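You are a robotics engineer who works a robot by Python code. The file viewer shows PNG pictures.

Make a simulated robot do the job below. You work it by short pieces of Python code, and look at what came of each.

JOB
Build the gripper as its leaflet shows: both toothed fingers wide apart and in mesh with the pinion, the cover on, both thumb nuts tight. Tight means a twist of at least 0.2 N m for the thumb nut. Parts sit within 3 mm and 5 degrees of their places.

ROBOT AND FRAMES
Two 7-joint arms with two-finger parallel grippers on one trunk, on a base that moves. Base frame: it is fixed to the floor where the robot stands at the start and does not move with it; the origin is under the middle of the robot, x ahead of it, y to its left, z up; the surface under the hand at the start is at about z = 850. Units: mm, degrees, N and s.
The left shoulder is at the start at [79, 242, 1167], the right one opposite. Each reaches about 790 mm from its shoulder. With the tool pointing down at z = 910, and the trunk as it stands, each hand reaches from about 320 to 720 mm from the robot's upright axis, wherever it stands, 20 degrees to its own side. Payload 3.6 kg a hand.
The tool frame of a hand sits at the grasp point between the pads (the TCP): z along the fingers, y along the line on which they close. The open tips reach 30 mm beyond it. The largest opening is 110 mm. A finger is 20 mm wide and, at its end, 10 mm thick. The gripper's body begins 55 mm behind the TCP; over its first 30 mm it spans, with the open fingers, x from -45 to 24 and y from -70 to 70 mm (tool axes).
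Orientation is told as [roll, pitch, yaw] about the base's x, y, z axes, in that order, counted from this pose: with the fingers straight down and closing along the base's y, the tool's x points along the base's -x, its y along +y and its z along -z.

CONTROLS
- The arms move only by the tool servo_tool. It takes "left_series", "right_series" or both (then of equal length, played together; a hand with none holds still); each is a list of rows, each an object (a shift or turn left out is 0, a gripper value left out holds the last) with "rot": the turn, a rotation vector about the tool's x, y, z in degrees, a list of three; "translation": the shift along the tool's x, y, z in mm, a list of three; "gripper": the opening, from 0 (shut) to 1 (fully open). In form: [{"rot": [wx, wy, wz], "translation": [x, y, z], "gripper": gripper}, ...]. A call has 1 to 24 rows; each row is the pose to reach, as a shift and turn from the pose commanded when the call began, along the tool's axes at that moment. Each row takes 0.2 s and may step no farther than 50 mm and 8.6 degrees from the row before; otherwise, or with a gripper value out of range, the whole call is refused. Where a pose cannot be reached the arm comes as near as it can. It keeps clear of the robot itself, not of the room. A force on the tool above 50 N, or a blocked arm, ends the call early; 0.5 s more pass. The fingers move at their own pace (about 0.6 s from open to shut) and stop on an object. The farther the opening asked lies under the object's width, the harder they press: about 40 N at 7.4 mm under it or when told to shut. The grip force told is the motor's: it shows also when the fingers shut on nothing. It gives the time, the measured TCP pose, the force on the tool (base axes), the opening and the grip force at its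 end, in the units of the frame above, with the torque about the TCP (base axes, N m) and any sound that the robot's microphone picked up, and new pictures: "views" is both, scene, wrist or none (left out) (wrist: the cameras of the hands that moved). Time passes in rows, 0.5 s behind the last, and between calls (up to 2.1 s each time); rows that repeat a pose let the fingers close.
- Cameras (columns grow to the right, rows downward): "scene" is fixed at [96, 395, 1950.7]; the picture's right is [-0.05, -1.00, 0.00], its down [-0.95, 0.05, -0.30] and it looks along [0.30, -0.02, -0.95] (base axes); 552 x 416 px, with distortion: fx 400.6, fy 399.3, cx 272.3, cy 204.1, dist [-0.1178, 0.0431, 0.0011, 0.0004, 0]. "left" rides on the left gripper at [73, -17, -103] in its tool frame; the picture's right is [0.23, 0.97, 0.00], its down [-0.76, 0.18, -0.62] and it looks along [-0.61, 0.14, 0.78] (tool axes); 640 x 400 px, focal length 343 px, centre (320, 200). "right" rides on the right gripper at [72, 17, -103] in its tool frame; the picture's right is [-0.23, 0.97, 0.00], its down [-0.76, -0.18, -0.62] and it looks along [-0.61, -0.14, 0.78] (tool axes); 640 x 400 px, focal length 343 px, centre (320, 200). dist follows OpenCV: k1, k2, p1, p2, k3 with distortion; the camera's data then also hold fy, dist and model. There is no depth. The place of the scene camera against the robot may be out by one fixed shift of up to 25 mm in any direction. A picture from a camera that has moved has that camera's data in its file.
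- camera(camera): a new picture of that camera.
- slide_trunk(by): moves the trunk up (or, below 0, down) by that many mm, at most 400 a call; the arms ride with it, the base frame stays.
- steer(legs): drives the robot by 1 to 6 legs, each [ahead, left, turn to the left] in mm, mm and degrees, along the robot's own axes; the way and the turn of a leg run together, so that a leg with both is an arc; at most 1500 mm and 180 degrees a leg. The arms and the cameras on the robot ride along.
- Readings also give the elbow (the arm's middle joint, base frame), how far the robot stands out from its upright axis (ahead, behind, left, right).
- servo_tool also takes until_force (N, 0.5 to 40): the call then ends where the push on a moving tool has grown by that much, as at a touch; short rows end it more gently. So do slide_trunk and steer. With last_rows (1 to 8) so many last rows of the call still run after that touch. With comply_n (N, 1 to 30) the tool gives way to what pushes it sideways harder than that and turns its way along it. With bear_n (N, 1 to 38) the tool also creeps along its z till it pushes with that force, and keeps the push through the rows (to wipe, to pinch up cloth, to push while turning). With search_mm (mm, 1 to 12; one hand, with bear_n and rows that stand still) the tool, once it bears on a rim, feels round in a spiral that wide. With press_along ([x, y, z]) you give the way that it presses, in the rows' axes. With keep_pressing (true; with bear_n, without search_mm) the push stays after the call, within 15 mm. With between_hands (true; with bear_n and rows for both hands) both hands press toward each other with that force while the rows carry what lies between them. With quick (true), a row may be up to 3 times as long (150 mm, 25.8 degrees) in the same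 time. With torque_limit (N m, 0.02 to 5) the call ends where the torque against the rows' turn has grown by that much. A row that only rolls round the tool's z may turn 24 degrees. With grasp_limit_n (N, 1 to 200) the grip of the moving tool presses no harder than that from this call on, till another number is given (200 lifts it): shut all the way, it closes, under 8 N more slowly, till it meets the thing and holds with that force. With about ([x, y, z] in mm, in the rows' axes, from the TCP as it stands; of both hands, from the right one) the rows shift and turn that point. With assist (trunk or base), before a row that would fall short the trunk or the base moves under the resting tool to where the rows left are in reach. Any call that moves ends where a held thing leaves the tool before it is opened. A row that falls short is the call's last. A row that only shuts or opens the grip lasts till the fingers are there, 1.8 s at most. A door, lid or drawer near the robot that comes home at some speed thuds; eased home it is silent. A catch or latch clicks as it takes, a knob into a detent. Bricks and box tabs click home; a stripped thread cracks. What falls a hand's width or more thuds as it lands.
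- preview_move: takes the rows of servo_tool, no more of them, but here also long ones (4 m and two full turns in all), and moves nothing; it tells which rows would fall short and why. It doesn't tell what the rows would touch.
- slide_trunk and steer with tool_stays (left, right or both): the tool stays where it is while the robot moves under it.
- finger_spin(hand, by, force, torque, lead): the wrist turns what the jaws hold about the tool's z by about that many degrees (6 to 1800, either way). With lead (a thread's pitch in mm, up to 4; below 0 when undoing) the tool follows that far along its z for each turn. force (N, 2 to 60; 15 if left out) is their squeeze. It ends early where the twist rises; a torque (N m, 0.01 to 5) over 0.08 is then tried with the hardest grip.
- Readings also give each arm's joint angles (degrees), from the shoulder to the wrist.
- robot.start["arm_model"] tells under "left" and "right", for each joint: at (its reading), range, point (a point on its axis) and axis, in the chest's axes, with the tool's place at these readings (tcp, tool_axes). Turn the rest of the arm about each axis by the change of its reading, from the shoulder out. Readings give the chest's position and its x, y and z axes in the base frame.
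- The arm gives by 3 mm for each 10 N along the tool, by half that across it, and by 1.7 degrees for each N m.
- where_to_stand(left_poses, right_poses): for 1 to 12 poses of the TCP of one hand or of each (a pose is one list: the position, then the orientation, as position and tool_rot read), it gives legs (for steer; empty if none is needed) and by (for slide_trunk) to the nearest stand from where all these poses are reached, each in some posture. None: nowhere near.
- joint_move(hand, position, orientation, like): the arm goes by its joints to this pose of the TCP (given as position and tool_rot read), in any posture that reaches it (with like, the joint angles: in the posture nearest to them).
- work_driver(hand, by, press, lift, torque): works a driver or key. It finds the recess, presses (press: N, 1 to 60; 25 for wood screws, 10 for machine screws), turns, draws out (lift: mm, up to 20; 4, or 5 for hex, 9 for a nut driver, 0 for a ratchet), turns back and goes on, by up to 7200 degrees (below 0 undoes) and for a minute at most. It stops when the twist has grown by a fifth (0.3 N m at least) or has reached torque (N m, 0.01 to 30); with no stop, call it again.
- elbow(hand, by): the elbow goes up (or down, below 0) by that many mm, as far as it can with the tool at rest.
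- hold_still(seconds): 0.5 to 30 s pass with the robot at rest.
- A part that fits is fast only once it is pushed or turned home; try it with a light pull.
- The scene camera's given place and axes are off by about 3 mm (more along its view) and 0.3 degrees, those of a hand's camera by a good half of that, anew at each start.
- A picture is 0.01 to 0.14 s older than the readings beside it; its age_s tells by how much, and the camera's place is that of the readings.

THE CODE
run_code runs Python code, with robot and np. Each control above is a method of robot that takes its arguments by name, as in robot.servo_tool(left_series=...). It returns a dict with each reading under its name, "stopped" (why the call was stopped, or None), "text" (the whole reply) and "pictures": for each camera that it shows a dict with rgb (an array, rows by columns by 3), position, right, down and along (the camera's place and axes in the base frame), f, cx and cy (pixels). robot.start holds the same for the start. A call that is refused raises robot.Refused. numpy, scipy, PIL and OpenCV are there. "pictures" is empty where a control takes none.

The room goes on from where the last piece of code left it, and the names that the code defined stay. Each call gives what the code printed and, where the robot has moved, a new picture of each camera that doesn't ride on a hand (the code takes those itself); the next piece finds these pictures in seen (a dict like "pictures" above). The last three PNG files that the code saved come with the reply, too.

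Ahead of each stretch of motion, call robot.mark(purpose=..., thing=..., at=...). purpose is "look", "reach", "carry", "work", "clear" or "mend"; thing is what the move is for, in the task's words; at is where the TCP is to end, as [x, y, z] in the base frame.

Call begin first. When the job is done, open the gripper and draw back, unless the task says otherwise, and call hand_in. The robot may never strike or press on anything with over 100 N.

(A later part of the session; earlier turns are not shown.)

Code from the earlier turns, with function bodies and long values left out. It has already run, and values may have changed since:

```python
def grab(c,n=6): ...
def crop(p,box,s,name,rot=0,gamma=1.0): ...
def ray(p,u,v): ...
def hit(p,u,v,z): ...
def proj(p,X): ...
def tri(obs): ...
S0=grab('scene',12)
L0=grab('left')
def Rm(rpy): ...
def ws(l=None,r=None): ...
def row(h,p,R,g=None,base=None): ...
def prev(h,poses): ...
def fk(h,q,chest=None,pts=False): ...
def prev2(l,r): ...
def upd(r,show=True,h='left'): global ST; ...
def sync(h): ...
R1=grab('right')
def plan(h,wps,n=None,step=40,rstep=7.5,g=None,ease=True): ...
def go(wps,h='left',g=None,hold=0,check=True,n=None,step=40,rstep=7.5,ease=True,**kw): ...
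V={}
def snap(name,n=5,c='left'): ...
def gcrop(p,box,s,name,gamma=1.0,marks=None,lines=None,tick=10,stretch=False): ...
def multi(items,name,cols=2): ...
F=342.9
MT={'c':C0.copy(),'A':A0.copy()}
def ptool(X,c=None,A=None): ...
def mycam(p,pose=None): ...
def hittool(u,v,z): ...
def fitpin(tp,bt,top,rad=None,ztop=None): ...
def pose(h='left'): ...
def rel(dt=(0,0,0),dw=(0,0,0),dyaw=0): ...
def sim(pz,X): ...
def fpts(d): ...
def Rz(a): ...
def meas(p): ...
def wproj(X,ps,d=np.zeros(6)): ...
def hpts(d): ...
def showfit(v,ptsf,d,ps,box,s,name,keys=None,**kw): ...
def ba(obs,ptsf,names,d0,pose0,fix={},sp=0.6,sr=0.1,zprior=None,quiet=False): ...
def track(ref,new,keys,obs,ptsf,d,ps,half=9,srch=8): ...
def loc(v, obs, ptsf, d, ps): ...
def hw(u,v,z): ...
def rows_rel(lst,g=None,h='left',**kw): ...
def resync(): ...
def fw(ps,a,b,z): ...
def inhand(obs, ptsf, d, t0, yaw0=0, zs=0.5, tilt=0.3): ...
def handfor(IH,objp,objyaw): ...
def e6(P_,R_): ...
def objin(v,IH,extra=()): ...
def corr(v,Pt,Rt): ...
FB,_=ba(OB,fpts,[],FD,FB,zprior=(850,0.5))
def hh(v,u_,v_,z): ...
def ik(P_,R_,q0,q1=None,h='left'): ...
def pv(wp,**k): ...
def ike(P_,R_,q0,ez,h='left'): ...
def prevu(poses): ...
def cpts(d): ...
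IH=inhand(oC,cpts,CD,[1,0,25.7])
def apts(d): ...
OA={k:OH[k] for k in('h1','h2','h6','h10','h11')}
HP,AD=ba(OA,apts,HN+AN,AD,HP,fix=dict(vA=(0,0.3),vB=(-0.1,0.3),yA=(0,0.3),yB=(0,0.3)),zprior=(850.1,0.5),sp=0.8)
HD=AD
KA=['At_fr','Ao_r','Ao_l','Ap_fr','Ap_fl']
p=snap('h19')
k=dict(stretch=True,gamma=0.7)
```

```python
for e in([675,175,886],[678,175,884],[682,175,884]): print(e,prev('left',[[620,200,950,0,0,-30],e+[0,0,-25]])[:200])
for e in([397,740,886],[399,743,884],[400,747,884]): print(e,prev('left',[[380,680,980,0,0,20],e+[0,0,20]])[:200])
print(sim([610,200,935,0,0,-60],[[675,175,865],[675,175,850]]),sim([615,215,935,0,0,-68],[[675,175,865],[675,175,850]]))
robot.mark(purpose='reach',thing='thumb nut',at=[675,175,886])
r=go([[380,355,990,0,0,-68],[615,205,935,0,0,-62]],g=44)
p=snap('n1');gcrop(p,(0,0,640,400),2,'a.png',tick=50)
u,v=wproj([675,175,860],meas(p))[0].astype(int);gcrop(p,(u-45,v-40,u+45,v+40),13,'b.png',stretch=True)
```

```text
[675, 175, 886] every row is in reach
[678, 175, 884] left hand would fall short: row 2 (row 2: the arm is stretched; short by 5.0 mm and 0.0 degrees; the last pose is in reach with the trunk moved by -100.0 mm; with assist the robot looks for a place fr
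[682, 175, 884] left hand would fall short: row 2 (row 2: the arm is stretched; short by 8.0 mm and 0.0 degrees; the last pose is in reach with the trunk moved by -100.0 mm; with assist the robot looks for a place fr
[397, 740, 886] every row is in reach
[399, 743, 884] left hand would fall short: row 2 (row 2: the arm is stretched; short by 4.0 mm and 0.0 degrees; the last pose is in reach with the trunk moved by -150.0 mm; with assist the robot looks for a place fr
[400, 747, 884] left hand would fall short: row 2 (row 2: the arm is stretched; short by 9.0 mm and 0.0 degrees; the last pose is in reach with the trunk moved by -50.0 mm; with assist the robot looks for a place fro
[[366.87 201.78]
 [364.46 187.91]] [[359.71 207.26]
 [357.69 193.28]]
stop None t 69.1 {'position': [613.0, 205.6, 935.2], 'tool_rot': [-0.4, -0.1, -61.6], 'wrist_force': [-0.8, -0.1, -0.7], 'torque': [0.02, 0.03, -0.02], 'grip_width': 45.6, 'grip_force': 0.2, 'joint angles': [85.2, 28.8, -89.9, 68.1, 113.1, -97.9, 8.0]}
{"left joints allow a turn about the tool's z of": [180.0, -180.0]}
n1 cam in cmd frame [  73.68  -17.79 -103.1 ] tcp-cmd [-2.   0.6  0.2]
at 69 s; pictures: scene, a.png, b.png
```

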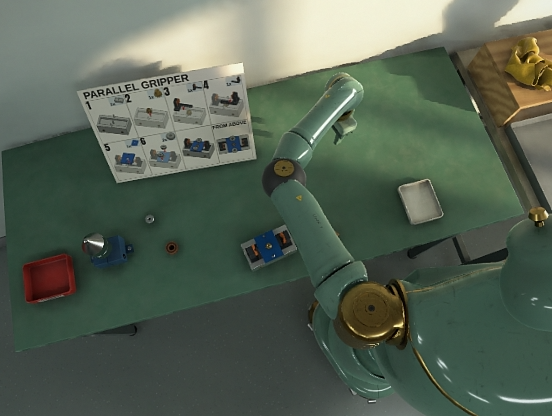

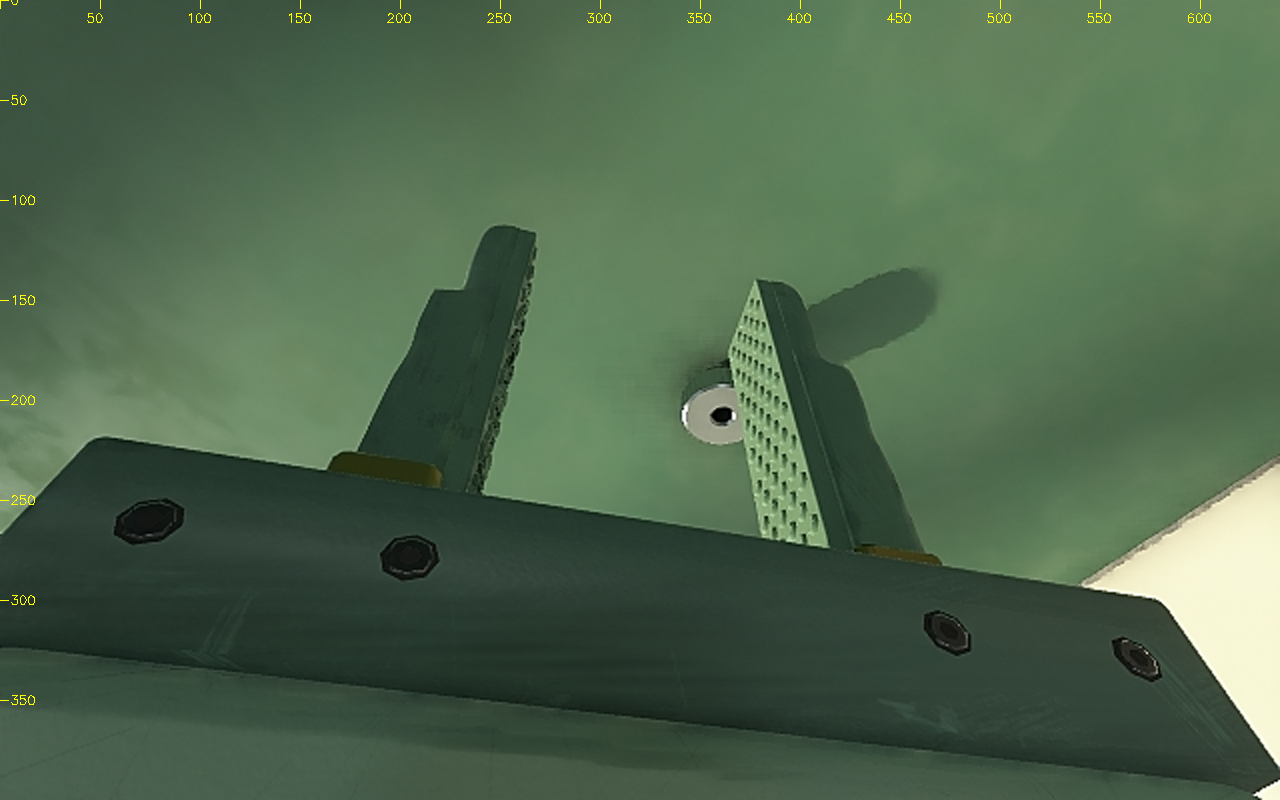

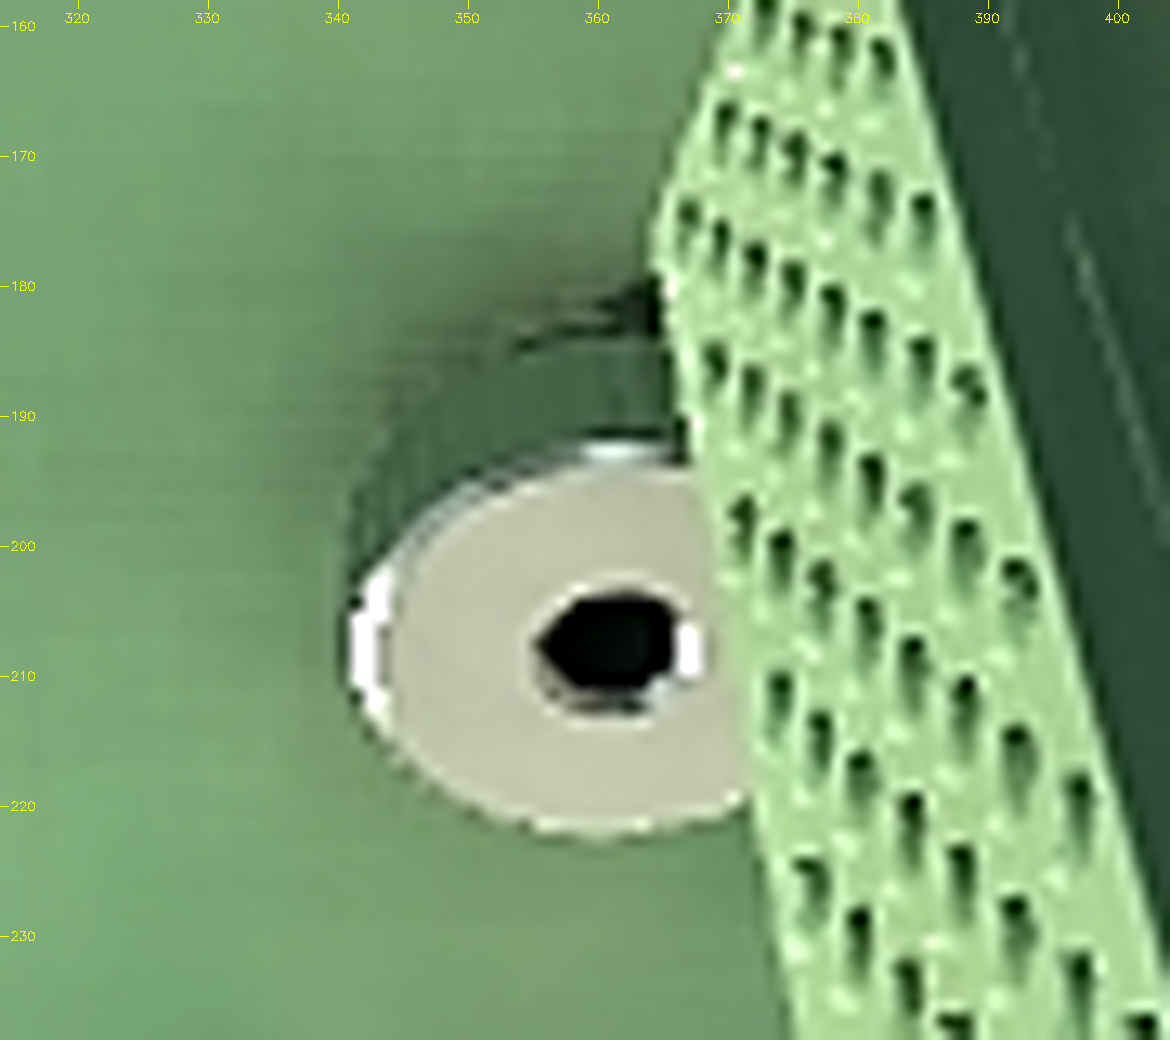

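```python
c=mycam(V['n1'],meas(V['n1']));N1=hit(c,361.6,208,865);print(N1,tri([(c,361.6,208),(R1,447,234.3)]))
r=robot.slide_trunk(by=-25);upd(r);resync()
r=go([[N1[0]+1,N1[1],906,0,0,-20]],step=20)
p=snap('n2');gcrop(p,(270,90,370,180),12,'b.png',stretch=True)
```

```text
[678.67 172.45 865.  ] (array([675.33, 174.79, 867.62]), [1.43, 1.43])
stop None t 70.1 {'position': [614.2, 207.2, 910.2], 'tool_rot': [-0.3, -0.1, -61.5], 'wrist_force': [-1.0, 0.9, -0.6], 'torque': [0.0, -0.01, 0.0], 'grip_width': 45.6, 'grip_force': 0.1, 'joint angles': [78.8, 29.3, -76.8, 70.5, 107.7, -106.8, 12.0]}
resync [614.04 207.12 910.13  -0.28  -0.11 -61.57]
stop None t 72.0 {'position': [680.4, 171.0, 903.8], 'tool_rot': [0.3, 0.0, -20.0], 'wrist_force': [-0.7, -0.7, 0.0], 'torque': [0.04, 0.02, -0.01], 'grip_width': 45.6, 'grip_force': 0.1, 'joint angles': [83.3, 8.5, -77.2, 32.8, 104.6, -101.2, 34.9]}
{"left joints allow a turn about the tool's z of": [200.0, -140.0]}
n2 cam in cmd frame [  70.54  -16.9  -101.5 ] tcp-cmd [ 0.73 -1.45 -2.2 ]
at 72 s; pictures: scene, b.png
```

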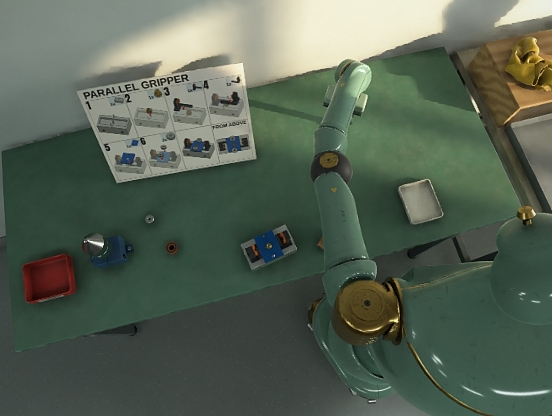

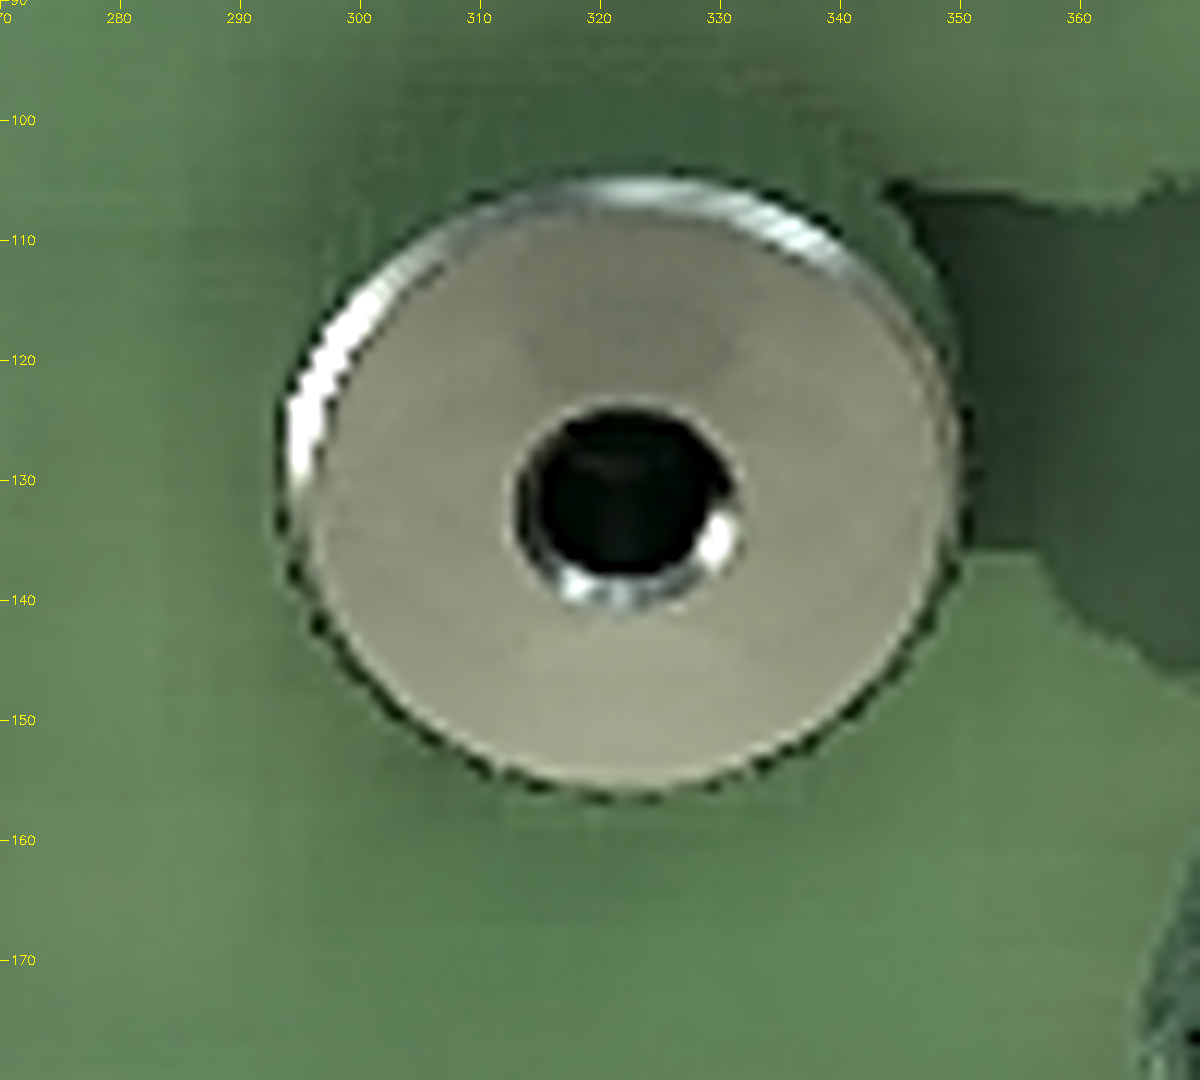

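```python
c2=mycam(V['n2'],meas(V['n2']));N1,e=tri([(c,361.6,208),(c2,322.1,132.2)]);print(N1,e)
print('dia',np.linalg.norm(hit(c2,293,131,N1[2]-1)-hit(c2,351.3,131,N1[2]-1)))
P_,R_=meas(V['n2']);print(P_-V['n2']['cmd'][0],R_.T@(N1-P_),hittool(322.1,132.2,P_[2]-N1[2]))
def circ(cx,cy,z,r): a=np.linspace(0,2*np.pi,49);return np.c_[cx+r*np.cos(a),cy+r*np.sin(a),0*a+z]
n=hit(c,361.6,208,N1[2]);n2=hit(mycam(L0),609.3,105.8,N1[2]);print(n2)
multi([(V['n1'],(330,170,380,230),14,dict(stretch=True,lines=[proj(c,circ(n[0],n[1],n[2]-dz,r_)) for dz,r_ in((1,13),(10,13),(n[2]-850,7))])),(L0,(580,80,635,125),14,dict(stretch=True,gamma=0.7,lines=[proj(mycam(L0),circ(n2[0],n2[1],n[2]-dz,r_)) for dz,r_ in((1,13),(10,13))]))],'a.png')
```

```text
[677.09 173.66 867.3 ] [0.05, 0.05]
dia 26.231821072675164
[ 1.08 -0.73 -1.6 ] [ 4.07  0.42 37.11] [ 4.12  0.39 37.11]
[396.84 738.28 867.3 ]
at 72 s; pictures: a.png
```

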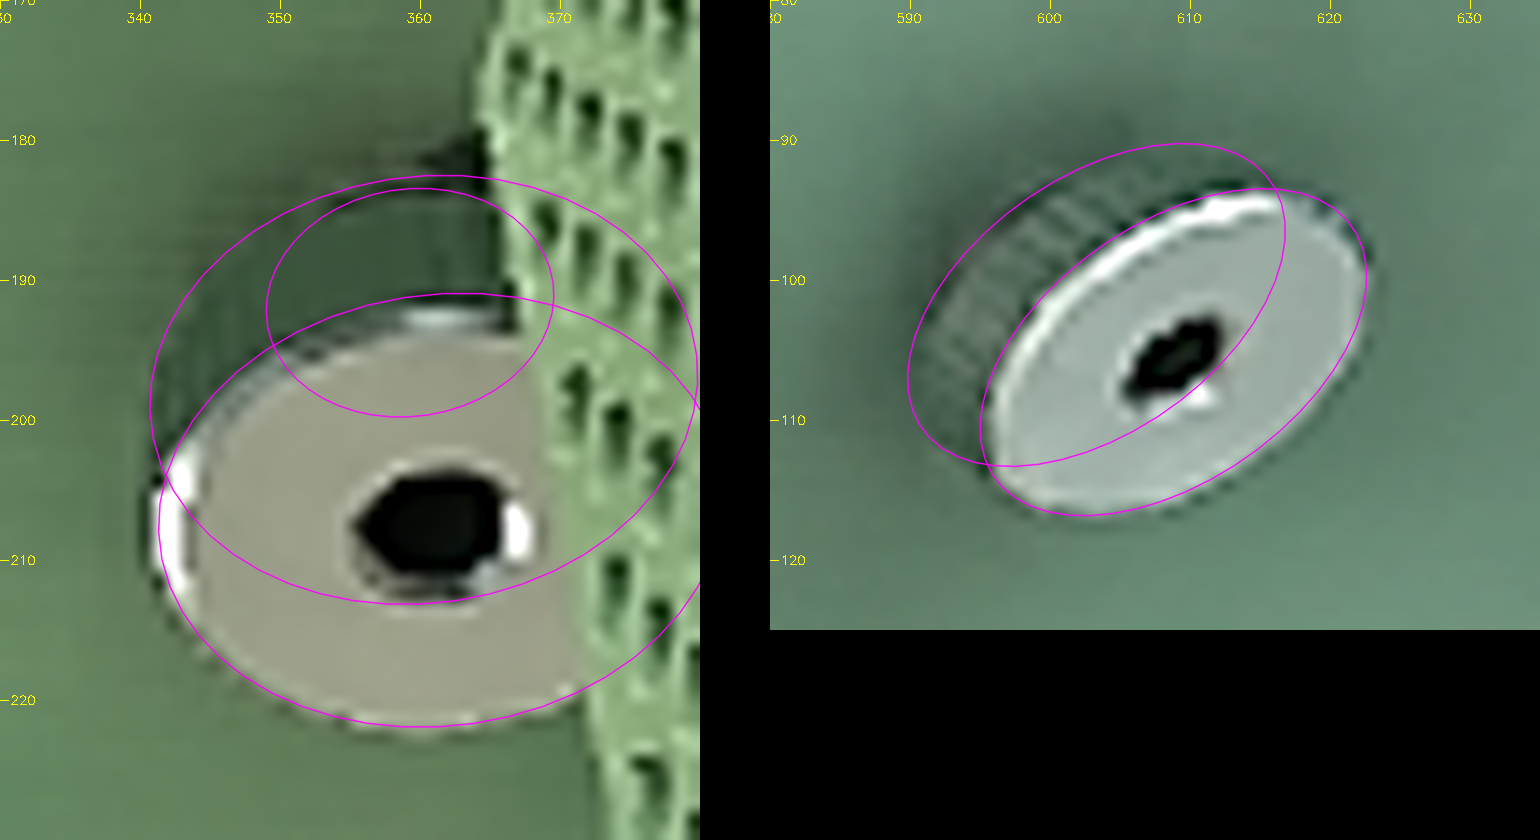

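```python
def hitx(u,v,x):
    d=MT['A']@np.array([(u-320)/F,(v-200)/F,1]);return MT['c']+d*(x-MT['c'][0])/d[0]
print([hitx(u,v,9).round(1).tolist() for u,v in((249,119),(240,146),(224.5,147),(216,175),(207,190),(191,228))])
r=go([rel((3.6,0.3,14.6))],step=8,g=38)
p=snap('n3');gcrop(p,(270,105,370,195),12,'b.png',stretch=True);print(meas(p)[0])
```

```text
[[9.0, -30.9, 25.7], [9.0, -30.6, 4.2], [9.0, -35.4, 1.6], [9.0, -34.4, -15.1], [9.0, -35.2, -22.9], [9.0, -35.1, -38.8]]
stop None t 72.9 {'position': [677.2, 173.1, 890.7], 'tool_rot': [0.3, 0.0, -20.0], 'wrist_force': [0.0, 0.5, -0.3], 'torque': [0.01, -0.02, -0.05], 'grip_width': 37.6, 'grip_force': 0.2, 'joint angles': [81.9, 9.2, -77.4, 33.9, 103.5, -99.6, 34.7]}
{"left joints allow a turn about the tool's z of": [200.0, -140.0]}
n3 cam in cmd frame [  72.57  -16.37 -101.8 ] tcp-cmd [ 0.81 -0.86 -0.7 ]
[676.83 173.91 890.54]
at 73 s; pictures: scene, b.png
```

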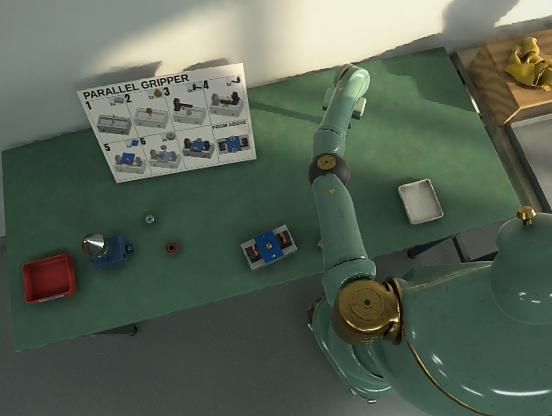

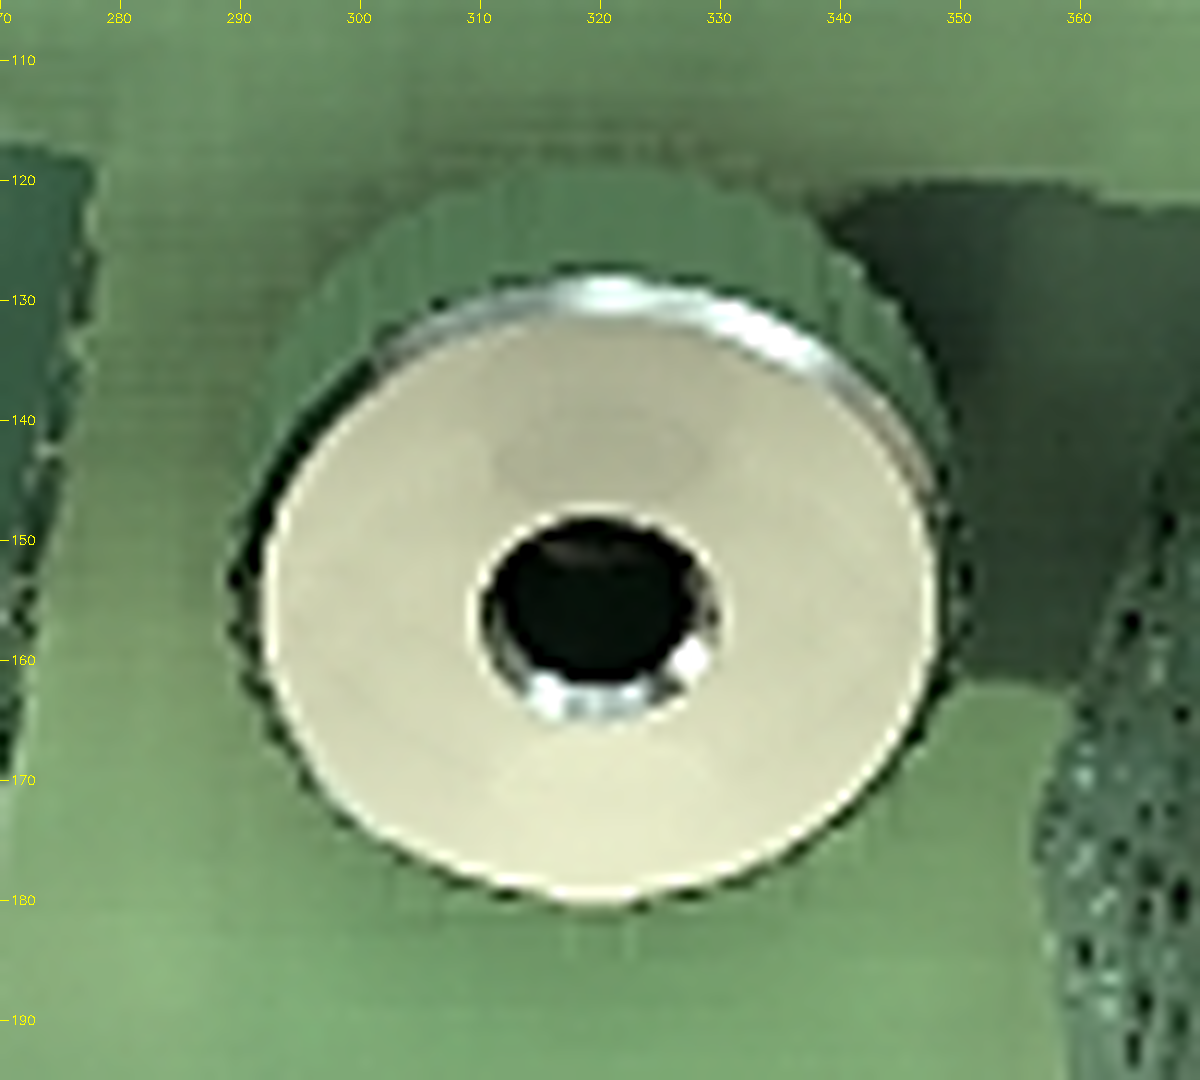

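```python
print([hittool(319.9,156.5,z).round(2) for z in(21,22,23,24)])
r=rows_rel([(0,0,0)],g=0,grasp_limit_n=25)
p=snap('n4');gcrop(p,(270,105,370,195),10,'b.png',stretch=True)
SF=hw(0,HD['S'],HD['Hs']);SN=hw(0,-HD['S'],HD['Hs']);print(SF,SN)
if 22<r['left_grip_width']<28:
    robot.mark(purpose='carry',thing='thumb nut',at=[SF[0],SF[1],956])
    q=pose()
    r=go([[q[0]-4,q[1]+2,920,0,0,-20],[600,235,975,0,0,-8],[365,415,985,0,0,19],[SF[0]+0.5,SF[1],975,0,0,22]])
    p=snap('s1');showfit('s1',apts,AD,HP,(150,0,520,200),4.4,'a.png',keys=['tfr','tfl','tnl','ifr','ifl','sft','snt'],gamma=0.8,stretch=True,tick=20)
```

```text
[array([ 1.12,  0.03, 21.  ]), array([ 0.53,  0.17, 22.  ]), array([-0.06,  0.31, 23.  ]), array([-0.66,  0.45, 24.  ])]
stop None t 74.1 {'position': [677.1, 172.6, 891.1], 'tool_rot': [0.3, 0.0, -20.0], 'wrist_force': [1.0, -0.2, 2.1], 'mean force': [0.12, -0.17, 0.35], 'torque': [0.0, -0.05, -0.04], 'grip_width': 24.6, 'grip_force': 24.1, 'joint angles': [81.9, 9.2, -77.4, 34.0, 103.4, -99.7, 34.8]}
{"left joints allow a turn about the tool's z of": [200.0, -140.0]}
n4 cam in cmd frame [  72.38  -17.47 -102.4 ] tcp-cmd [ 0.71 -1.36 -0.3 ]
[323.85 414.85 916.92] [269.15 392.85 916.92]
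stop None t 77.1 {'position': [326.0, 415.7, 975.3], 'tool_rot': [0.1, -0.2, 21.9], 'wrist_force': [-0.3, 0.1, 0.1], 'torque': [-0.03, 0.01, 0.0], 'grip_width': 24.6, 'grip_force': 23.6, 'joint angles': [78.5, 100.5, -81.8, 135.0, 113.7, -96.1, 86.2]}
{"left joints allow a turn about the tool's z of": [260.0, -80.0]}
s1 cam in cmd frame [  70.73  -17.96 -102.6 ] tcp-cmd [1.65 0.85 0.3 ]
{'tfr': [196.3, 86.7], 'tfl': [428.4, 136.2], 'ifr': [208.3, 61.3], 'ifl': [429.5, 111.0], 'sft': [321.1, 115.7]}
at 77 s; pictures: scene, b.png, a.png
```

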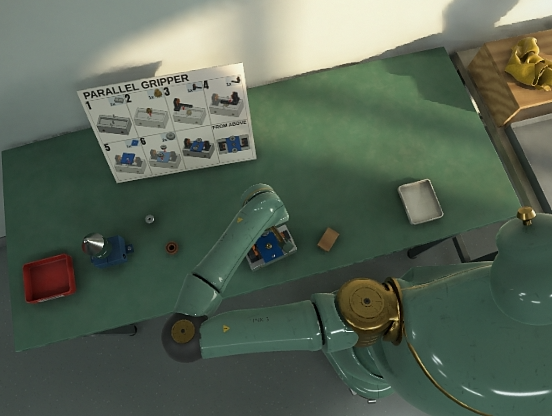

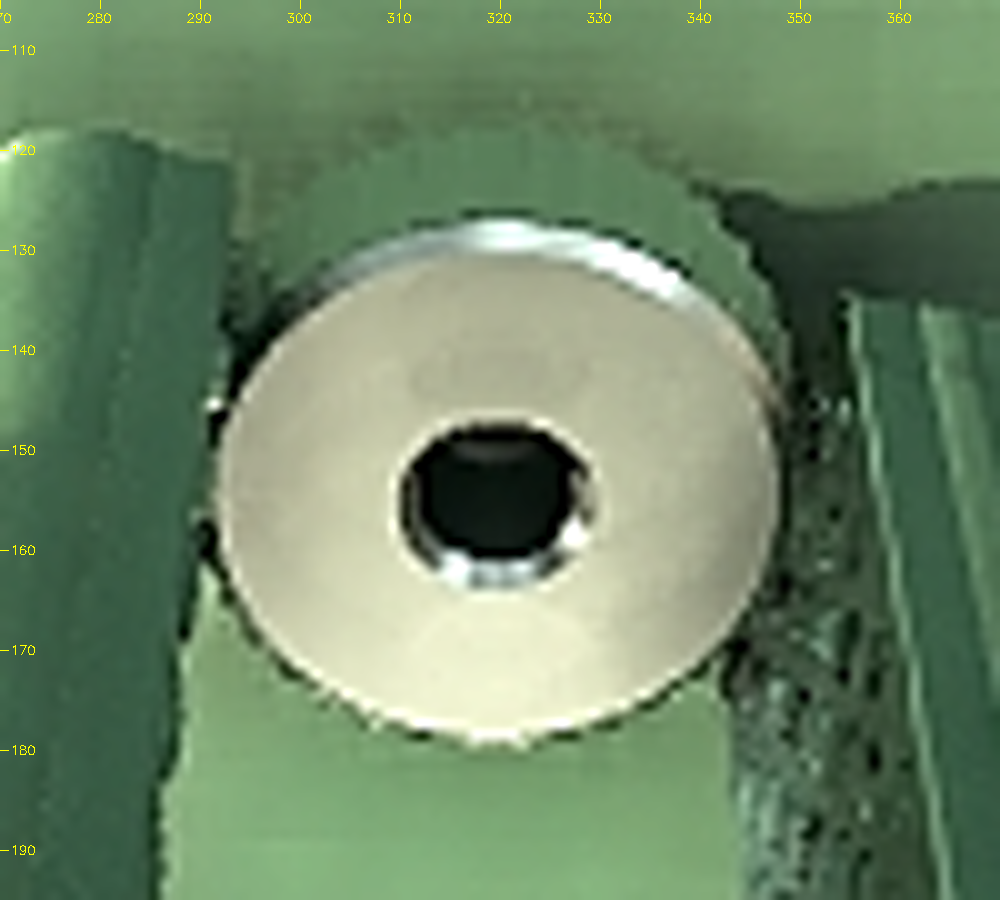

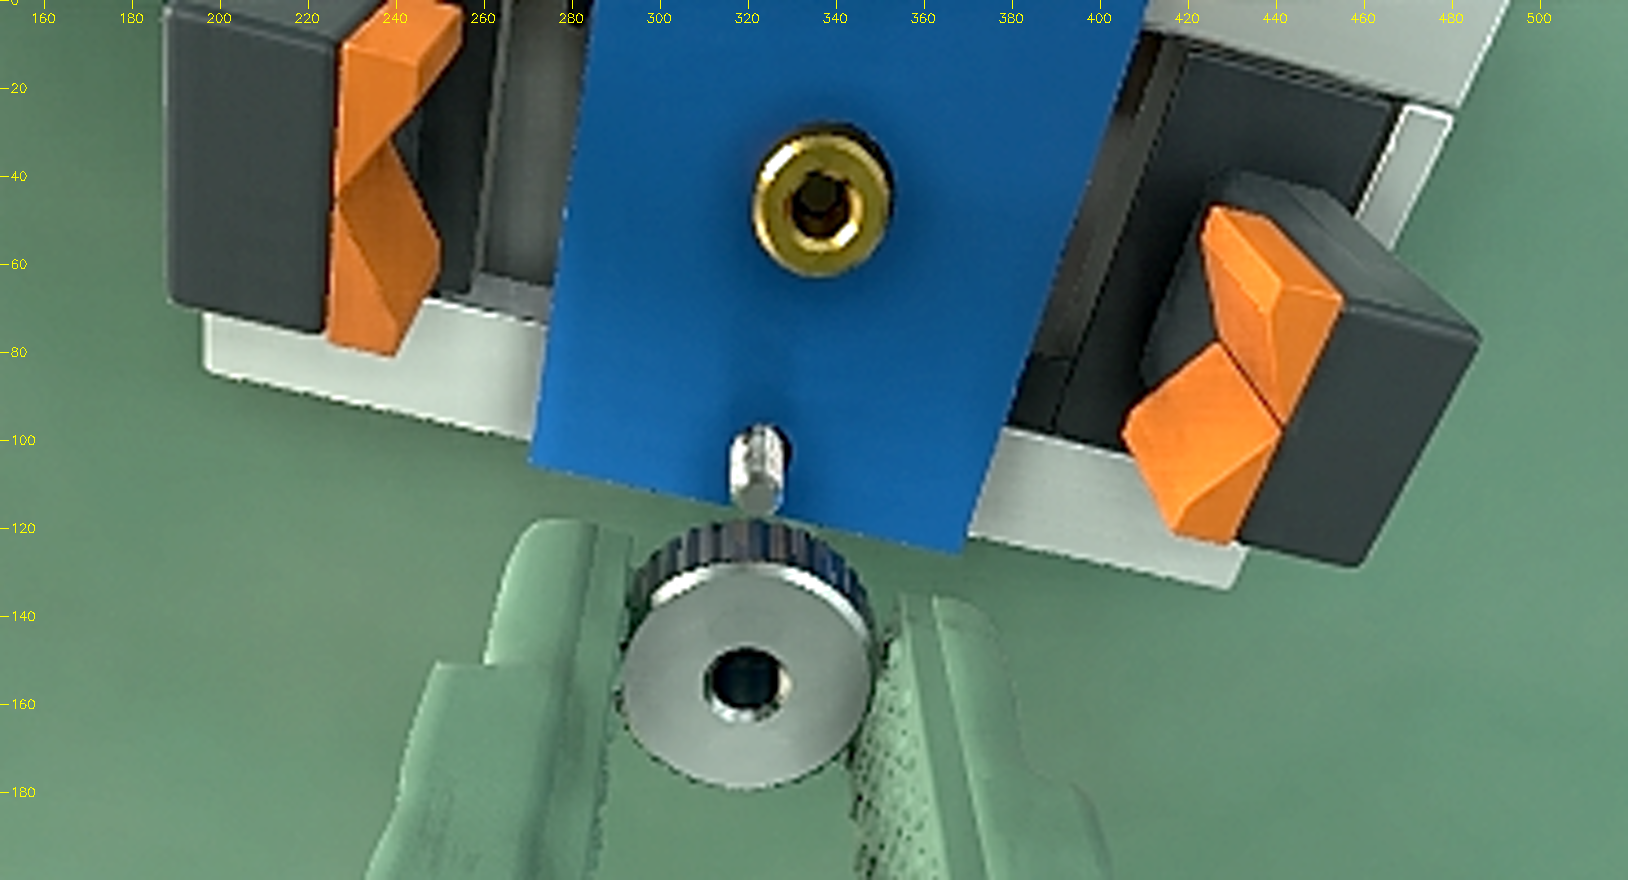

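```python
OA['s1']=dict(tfr=(196.3,84.7),tfl=(429.6,134.5),sft=(322,113.2),inl=(469.5,22.8),Bo_r=(239.5,81.3),Ao_l=(416.3,121.5),Ao_r=(441,65.3))
P_,R_=loc('s1',OA['s1'],apts,AD,HP);NI=hittool(319.7,155.3,23);d=R_.T@(SF-P_);print('nut',NI,'stud',d)
dd=d-NI
r=go([rel((dd[0]*0.75,dd[1]*0.75,d[2]-(23+17+2.5)))],step=9)
p=snap('s2');o=track('s1','s2',['tfr','inl','Bo_r','Ao_l','Ao_r','tfl'],OA,apts,AD,HP,half=6);OA['s2']=o
P_,R_=loc('s2',o,apts,AD,HP);d=R_.T@(SF-P_);print('stud',d)
gcrop(p,(150,0,520,200),4.4,'a.png',gamma=0.8,stretch=True,tick=20,marks=list(o.values()))
```

```text
s1 d [ 1.46  0.46 -0.77  0.05  0.02  0.1 ] true [327.49 415.57 974.19] [ 0.16 -0.22 21.98] true-cmd [ 3.14  0.72 -0.81] maxres 2.2
nut [ 0.49  0.1  23.  ] stud [ 3.87  0.53 57.25]
stop None t 77.9 {'position': [323.4, 414.6, 959.2], 'tool_rot': [0.1, -0.2, 21.8], 'wrist_force': [0.0, 0.2, -0.7], 'torque': [-0.02, -0.01, -0.03], 'grip_width': 24.6, 'grip_force': 23.7, 'joint angles': [77.0, 100.2, -83.9, 135.0, 109.7, -92.6, 85.4]}
{"left joints allow a turn about the tool's z of": [260.0, -80.0]}
s2 cam in cmd frame [  71.94  -16.88 -101.75] tcp-cmd [ 1.52  0.4  -1.05]
{'tfr': 0.99, 'inl': 0.98, 'Bo_r': 0.94, 'Ao_l': 0.71, 'Ao_r': 0.98, 'tfl': 0.87}
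s2 d [ 1.41  0.39 -0.59 -0.05  0.02  0.2 ] true [324.32 414.86 958.73] [ 0.05 -0.17 22.03] true-cmd [ 2.45  0.66 -1.51] maxres 1.55
stud [ 0.57  0.13 41.81]
at 78 s; pictures: scene, a.png
```

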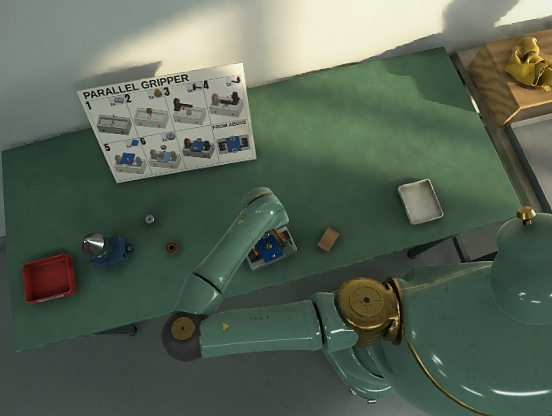

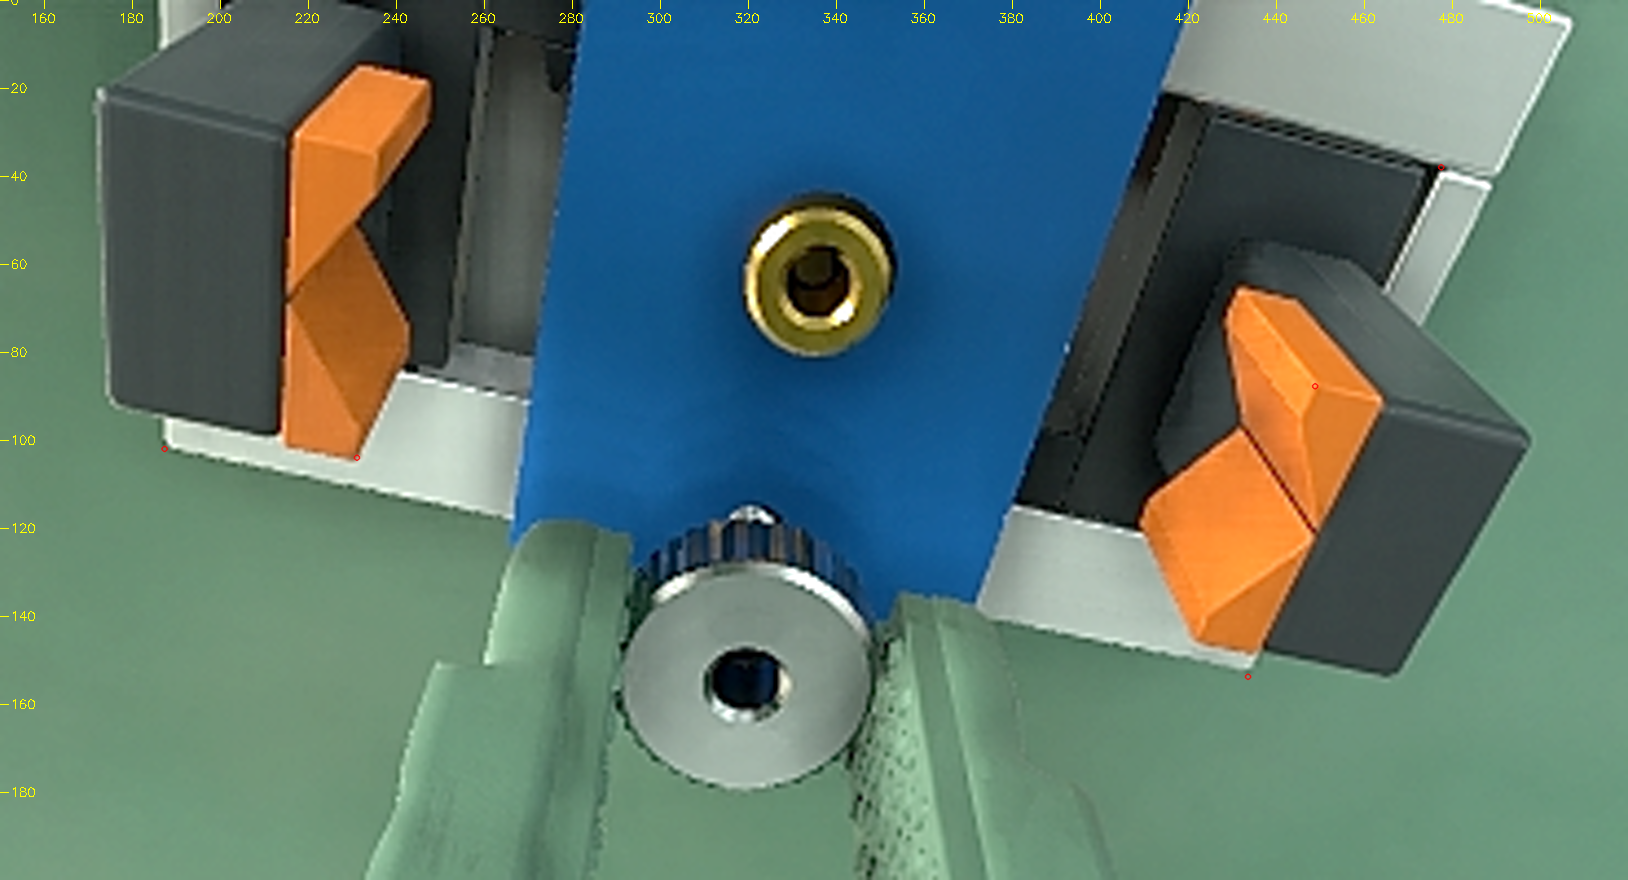

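```python
r=rows_rel([(0,0,z) for z in (1.5,3,4,5,6,7,8,9,10,11,12,13,14)],until_force=4)
OA['s2']={k:v for k,v in OA['s2'].items() if k!='tfl'};OA['s2']['tnl']=(507.7,4.2);loc('s2',OA['s2'],apts,AD,HP)
p=snap('s3');o=track('s2','s3',['tfr','inl','Bo_r','Ao_r','tnl'],OA,apts,AD,HP,half=6);OA['s3']=o
P_,R_=loc('s3',o,apts,AD,HP);d=R_.T@(SF-P_);print('stud',d)
gcrop(p,(150,0,520,200),4.4,'a.png',gamma=0.8,stretch=True,tick=20,marks=list(o.values()))
```

```text
stop stopped in row 13 (left hand): the force on the tool changed by as much as was asked; the commanded pose now lies on the row's line, as far along as the tool got t 81.1 {'position': [323.3, 414.6, 946.9], 'tool_rot': [0.2, -0.2, 21.9], 'wrist_force': [0.1, -0.9, 1.5], 'torque': [0.04, -0.01, -0.03], 'grip_width': 24.6, 'grip_force': 23.5, 'joint angles': [75.8, 99.6, -85.3, 134.4, 107.0, -90.3, 84.8]}
{"left joints allow a turn about the tool's z of": [250.0, -80.0], 'stopped in row 13 (left hand)': "the force on the tool changed by as much as was asked; the commanded pose now lies on the row's line, as far along as the tool got"}
resync [323.65 415.13 947.53   0.27  -0.23  21.91]
s2 d [ 1.4   0.39 -0.23 -0.02  0.02  0.02] true [324.32 414.86 959.1 ] [ 0.07 -0.19 21.85] true-cmd [ 2.44  0.66 -1.15] maxres 2.09
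s3 cam in cmd frame [  72.08  -16.43 -103.93] tcp-cmd [-0.35 -0.53 -0.63]
{'tfr': 0.62, 'inl': 0.98, 'Bo_r': 0.8, 'Ao_r': 0.96, 'tnl': 0.99}
s3 d [ 0.48 -0.77 -0.08  0.15  0.07 -0.61] true [324.13 414.36 947.45] [ 0.43 -0.22 21.29] true-cmd [ 0.48 -0.77 -0.08] maxres 1.2
stud [ 0.2   0.33 30.53]
at 81 s; pictures: scene, a.png
```

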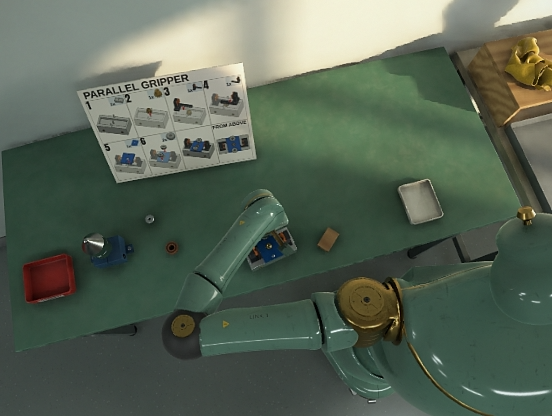

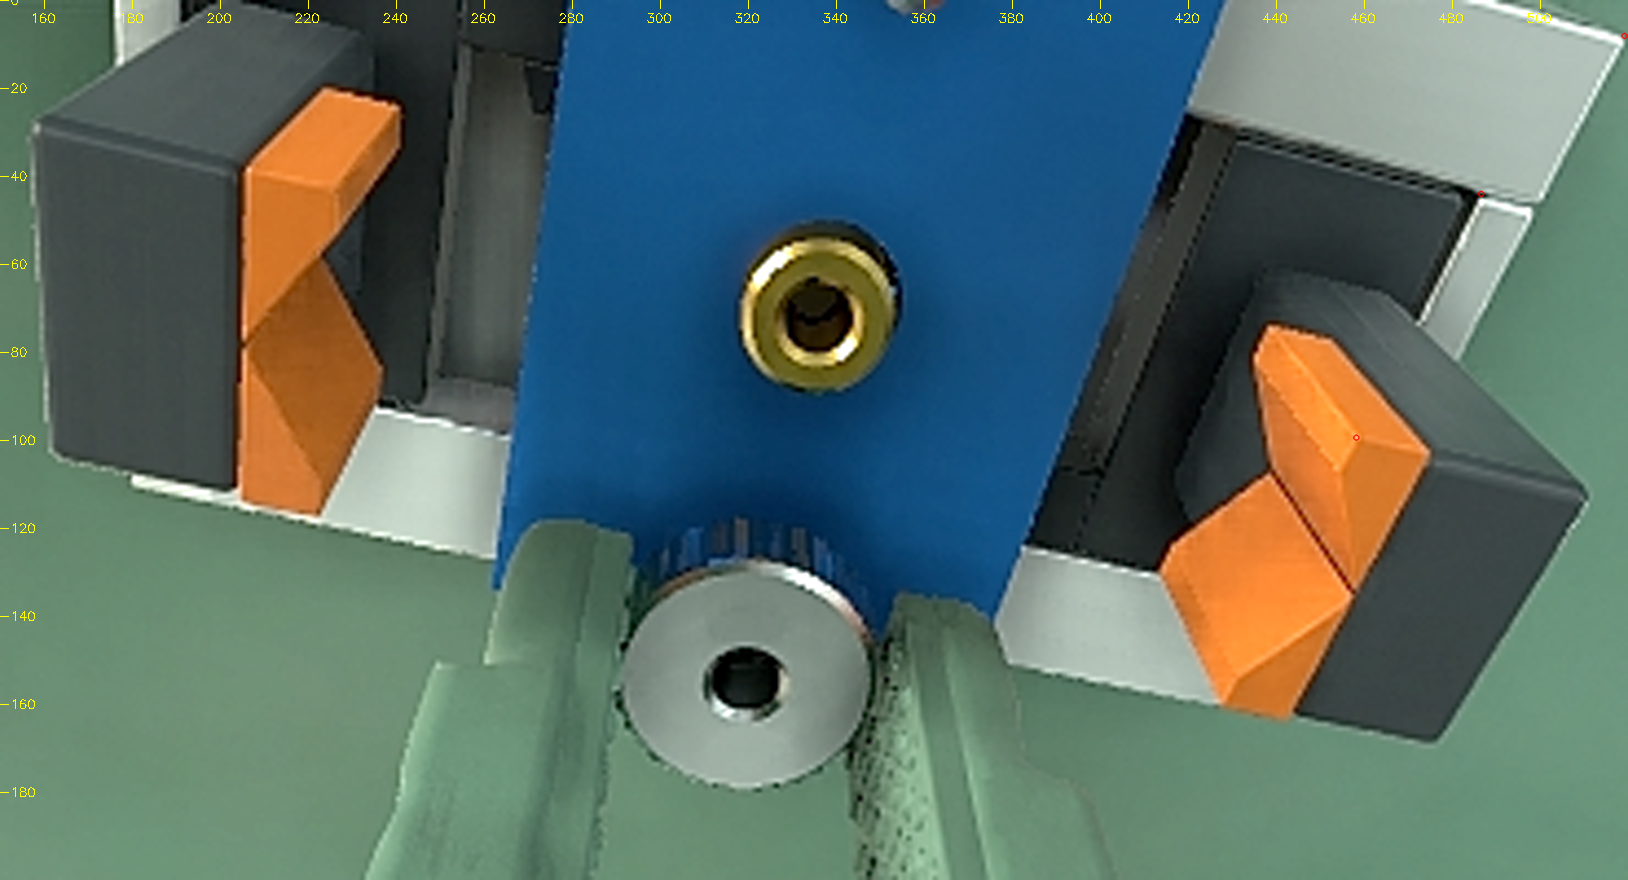

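```python
robot.mark(purpose='work',thing='thumb nut',at=[SF[0],SF[1],944])
r=robot.finger_spin(hand='left',by=1800,force=15,torque=0.08,lead=1.0);upd(r);resync()
print(r['text'][:600])
p=snap('s4');gcrop(p,(130,0,520,260),4,'a.png',gamma=0.8,stretch=True,tick=20)
```

```text
stop None t 139.5 {'position': [323.0, 414.0, 945.7], 'tool_rot': [0.1, -0.6, 155.2], 'wrist_force': [0.8, 0.3, -0.3], 'mean force': [0.02, 0.27, -0.64], 'torque': [0.0, 0.0, 0.01], 'grip_width': 38.4, 'grip_force': 0.0, 'joint angles': [11.0, 110.5, -32.1, 133.8, 104.3, -65.8, -148.6]}
{'fingers rolled': 1366.0, 'strokes': 9}
resync [322.93 414.34 944.66   0.17  -0.61 155.13]
time: 139.5
left_position: [323.0, 414.0, 945.7]
left_tool_rot: [0.1, -0.6, 155.2]
left_wrist_force: [0.8, 0.3, -0.3]
left_mean force: [0.02, 0.27, -0.64]
left_torque: [0.0, 0.0, 0.01]
left_grip_width: 38.4
left_grip_force: 0.0
left_joint angles: [11.0, 110.5, -32.1, 133.8, 104.3, -65.8, -148.6]
left_elbow: [122.5, 540.2, 1300.2]
right_position: [370.6, -411.6, 1185.9]
right_tool_rot: [-0.1, 0.3, -35.0]
right_wrist_force: [0.3, -0.2, -0.2]
right_mean force: [0.12, 0.04, -0.19]
right_torque: [-0.02, 0.02, -0.03]
right_grip_width: 110.2
right_grip_force: 0.1
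right_joint angles: [143.1, 83.2, -10
s4 cam in cmd frame [  72.4   -17.08 -102.26] tcp-cmd [ 0.07 -0.34  1.04]
at 140 s; pictures: scene, a.png
```

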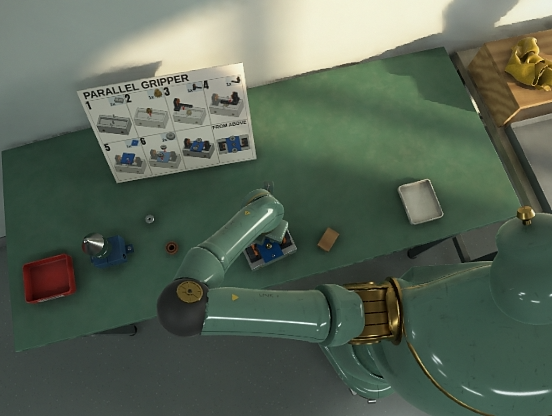

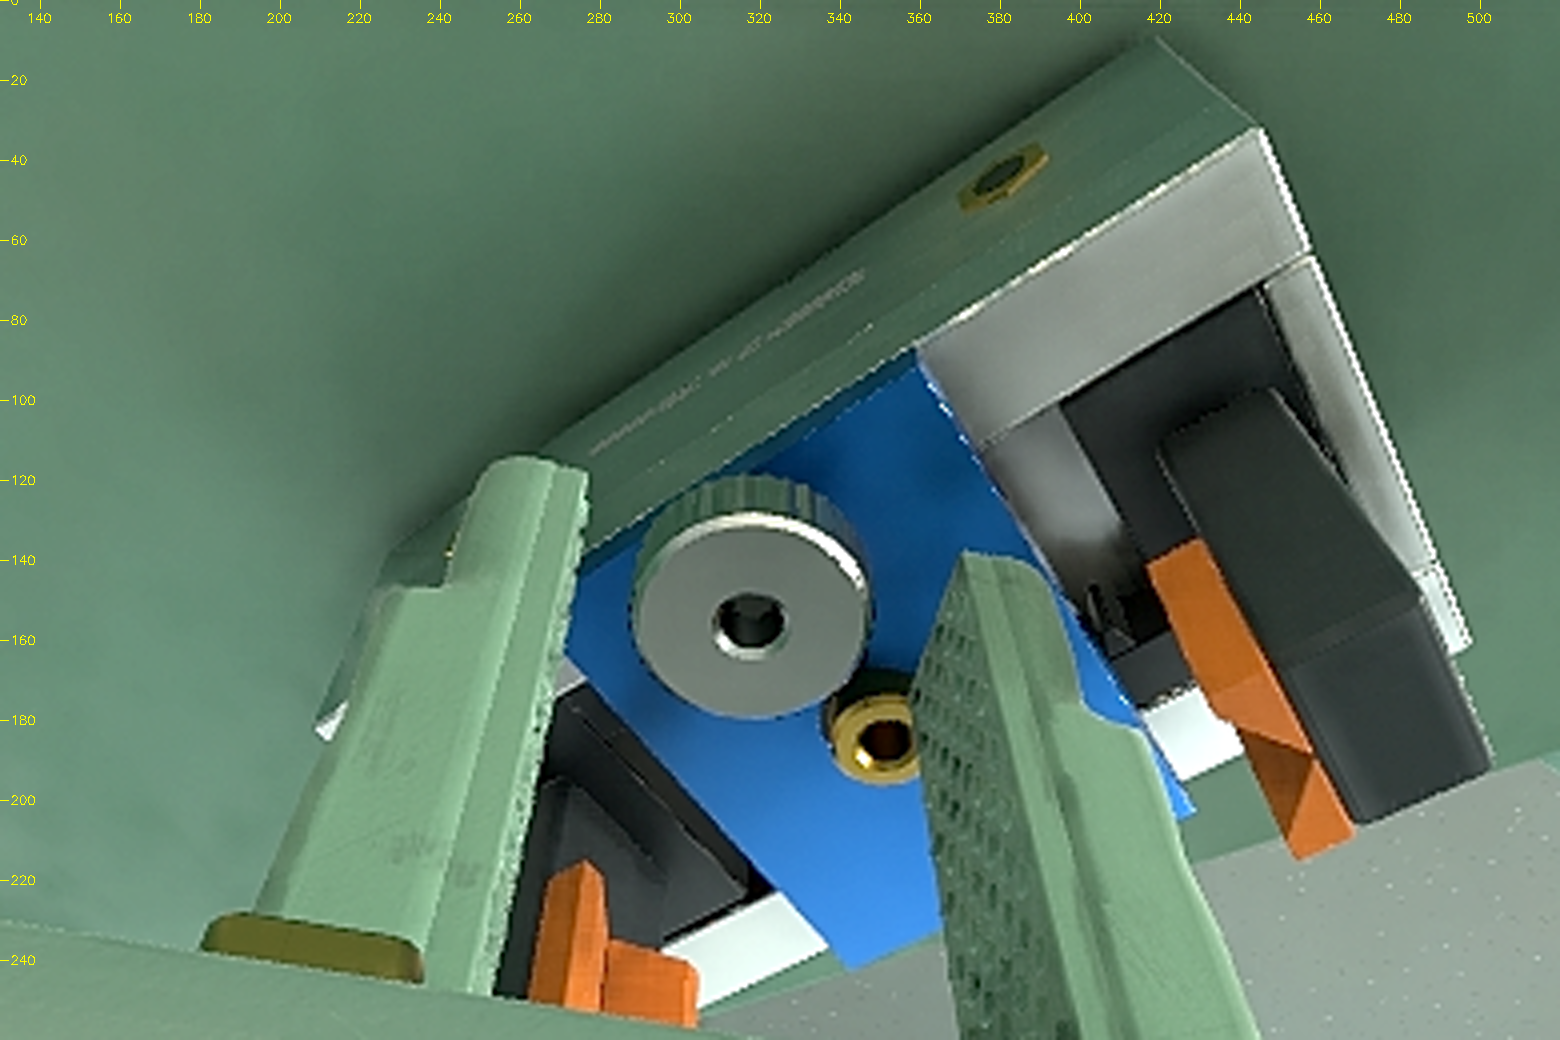

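```python
print(r['text'][600:])
OA['s4']=dict(tfr=(445.3,31),bfr=(419.3,9),tnr=(498.3,160.3),tfl=(208.5,182.3),Bo_l=(454.8,215.5),ifr=(445.8,71.3))
P_,R_=loc('s4',OA['s4'],apts,AD,HP);d=R_.T@(SF-P_);print('stud',d)
print([hittool(317.9,156.4,z).round(2) for z in(21,22,23,24,25)])
```

```text
3.6, 117.3, -135.4, 154.9, -172.9]
right_elbow: [155.9, -548.4, 1242.6]
trunk travel left (down, up): [-319.0, 444.0]
robot x, y, heading: [36.7, -0.1, -0.2]
stands out: [392.0, 297.0, 614.0, 614.0]
chest position: [82.6, -0.7, 1205.8]
chest axes: [[0.9913, -0.0001, -0.1318], [0.0001, 1.0, 0.0001], [0.1318, -0.0001, 0.9913]]
fingers rolled: 1366.0
strokes: 9
s4 d [ 0.75  0.53 -0.37 -0.11 -0.04 -0.13] true [323.68 414.87 944.3 ] [  0.25  -0.52 155.01] true-cmd [ 0.75  0.53 -0.37] maxres 1.43
stud [ 0.41 -0.17 27.37]
[array([ 0.98, -0.79, 21.  ]), array([ 0.39, -0.66, 22.  ]), array([-0.21, -0.53, 23.  ]), array([-0.8, -0.4, 24. ]), array([-1.39, -0.26, 25.  ])]
at 140 s; pictures: none, as the robot has not moved
```

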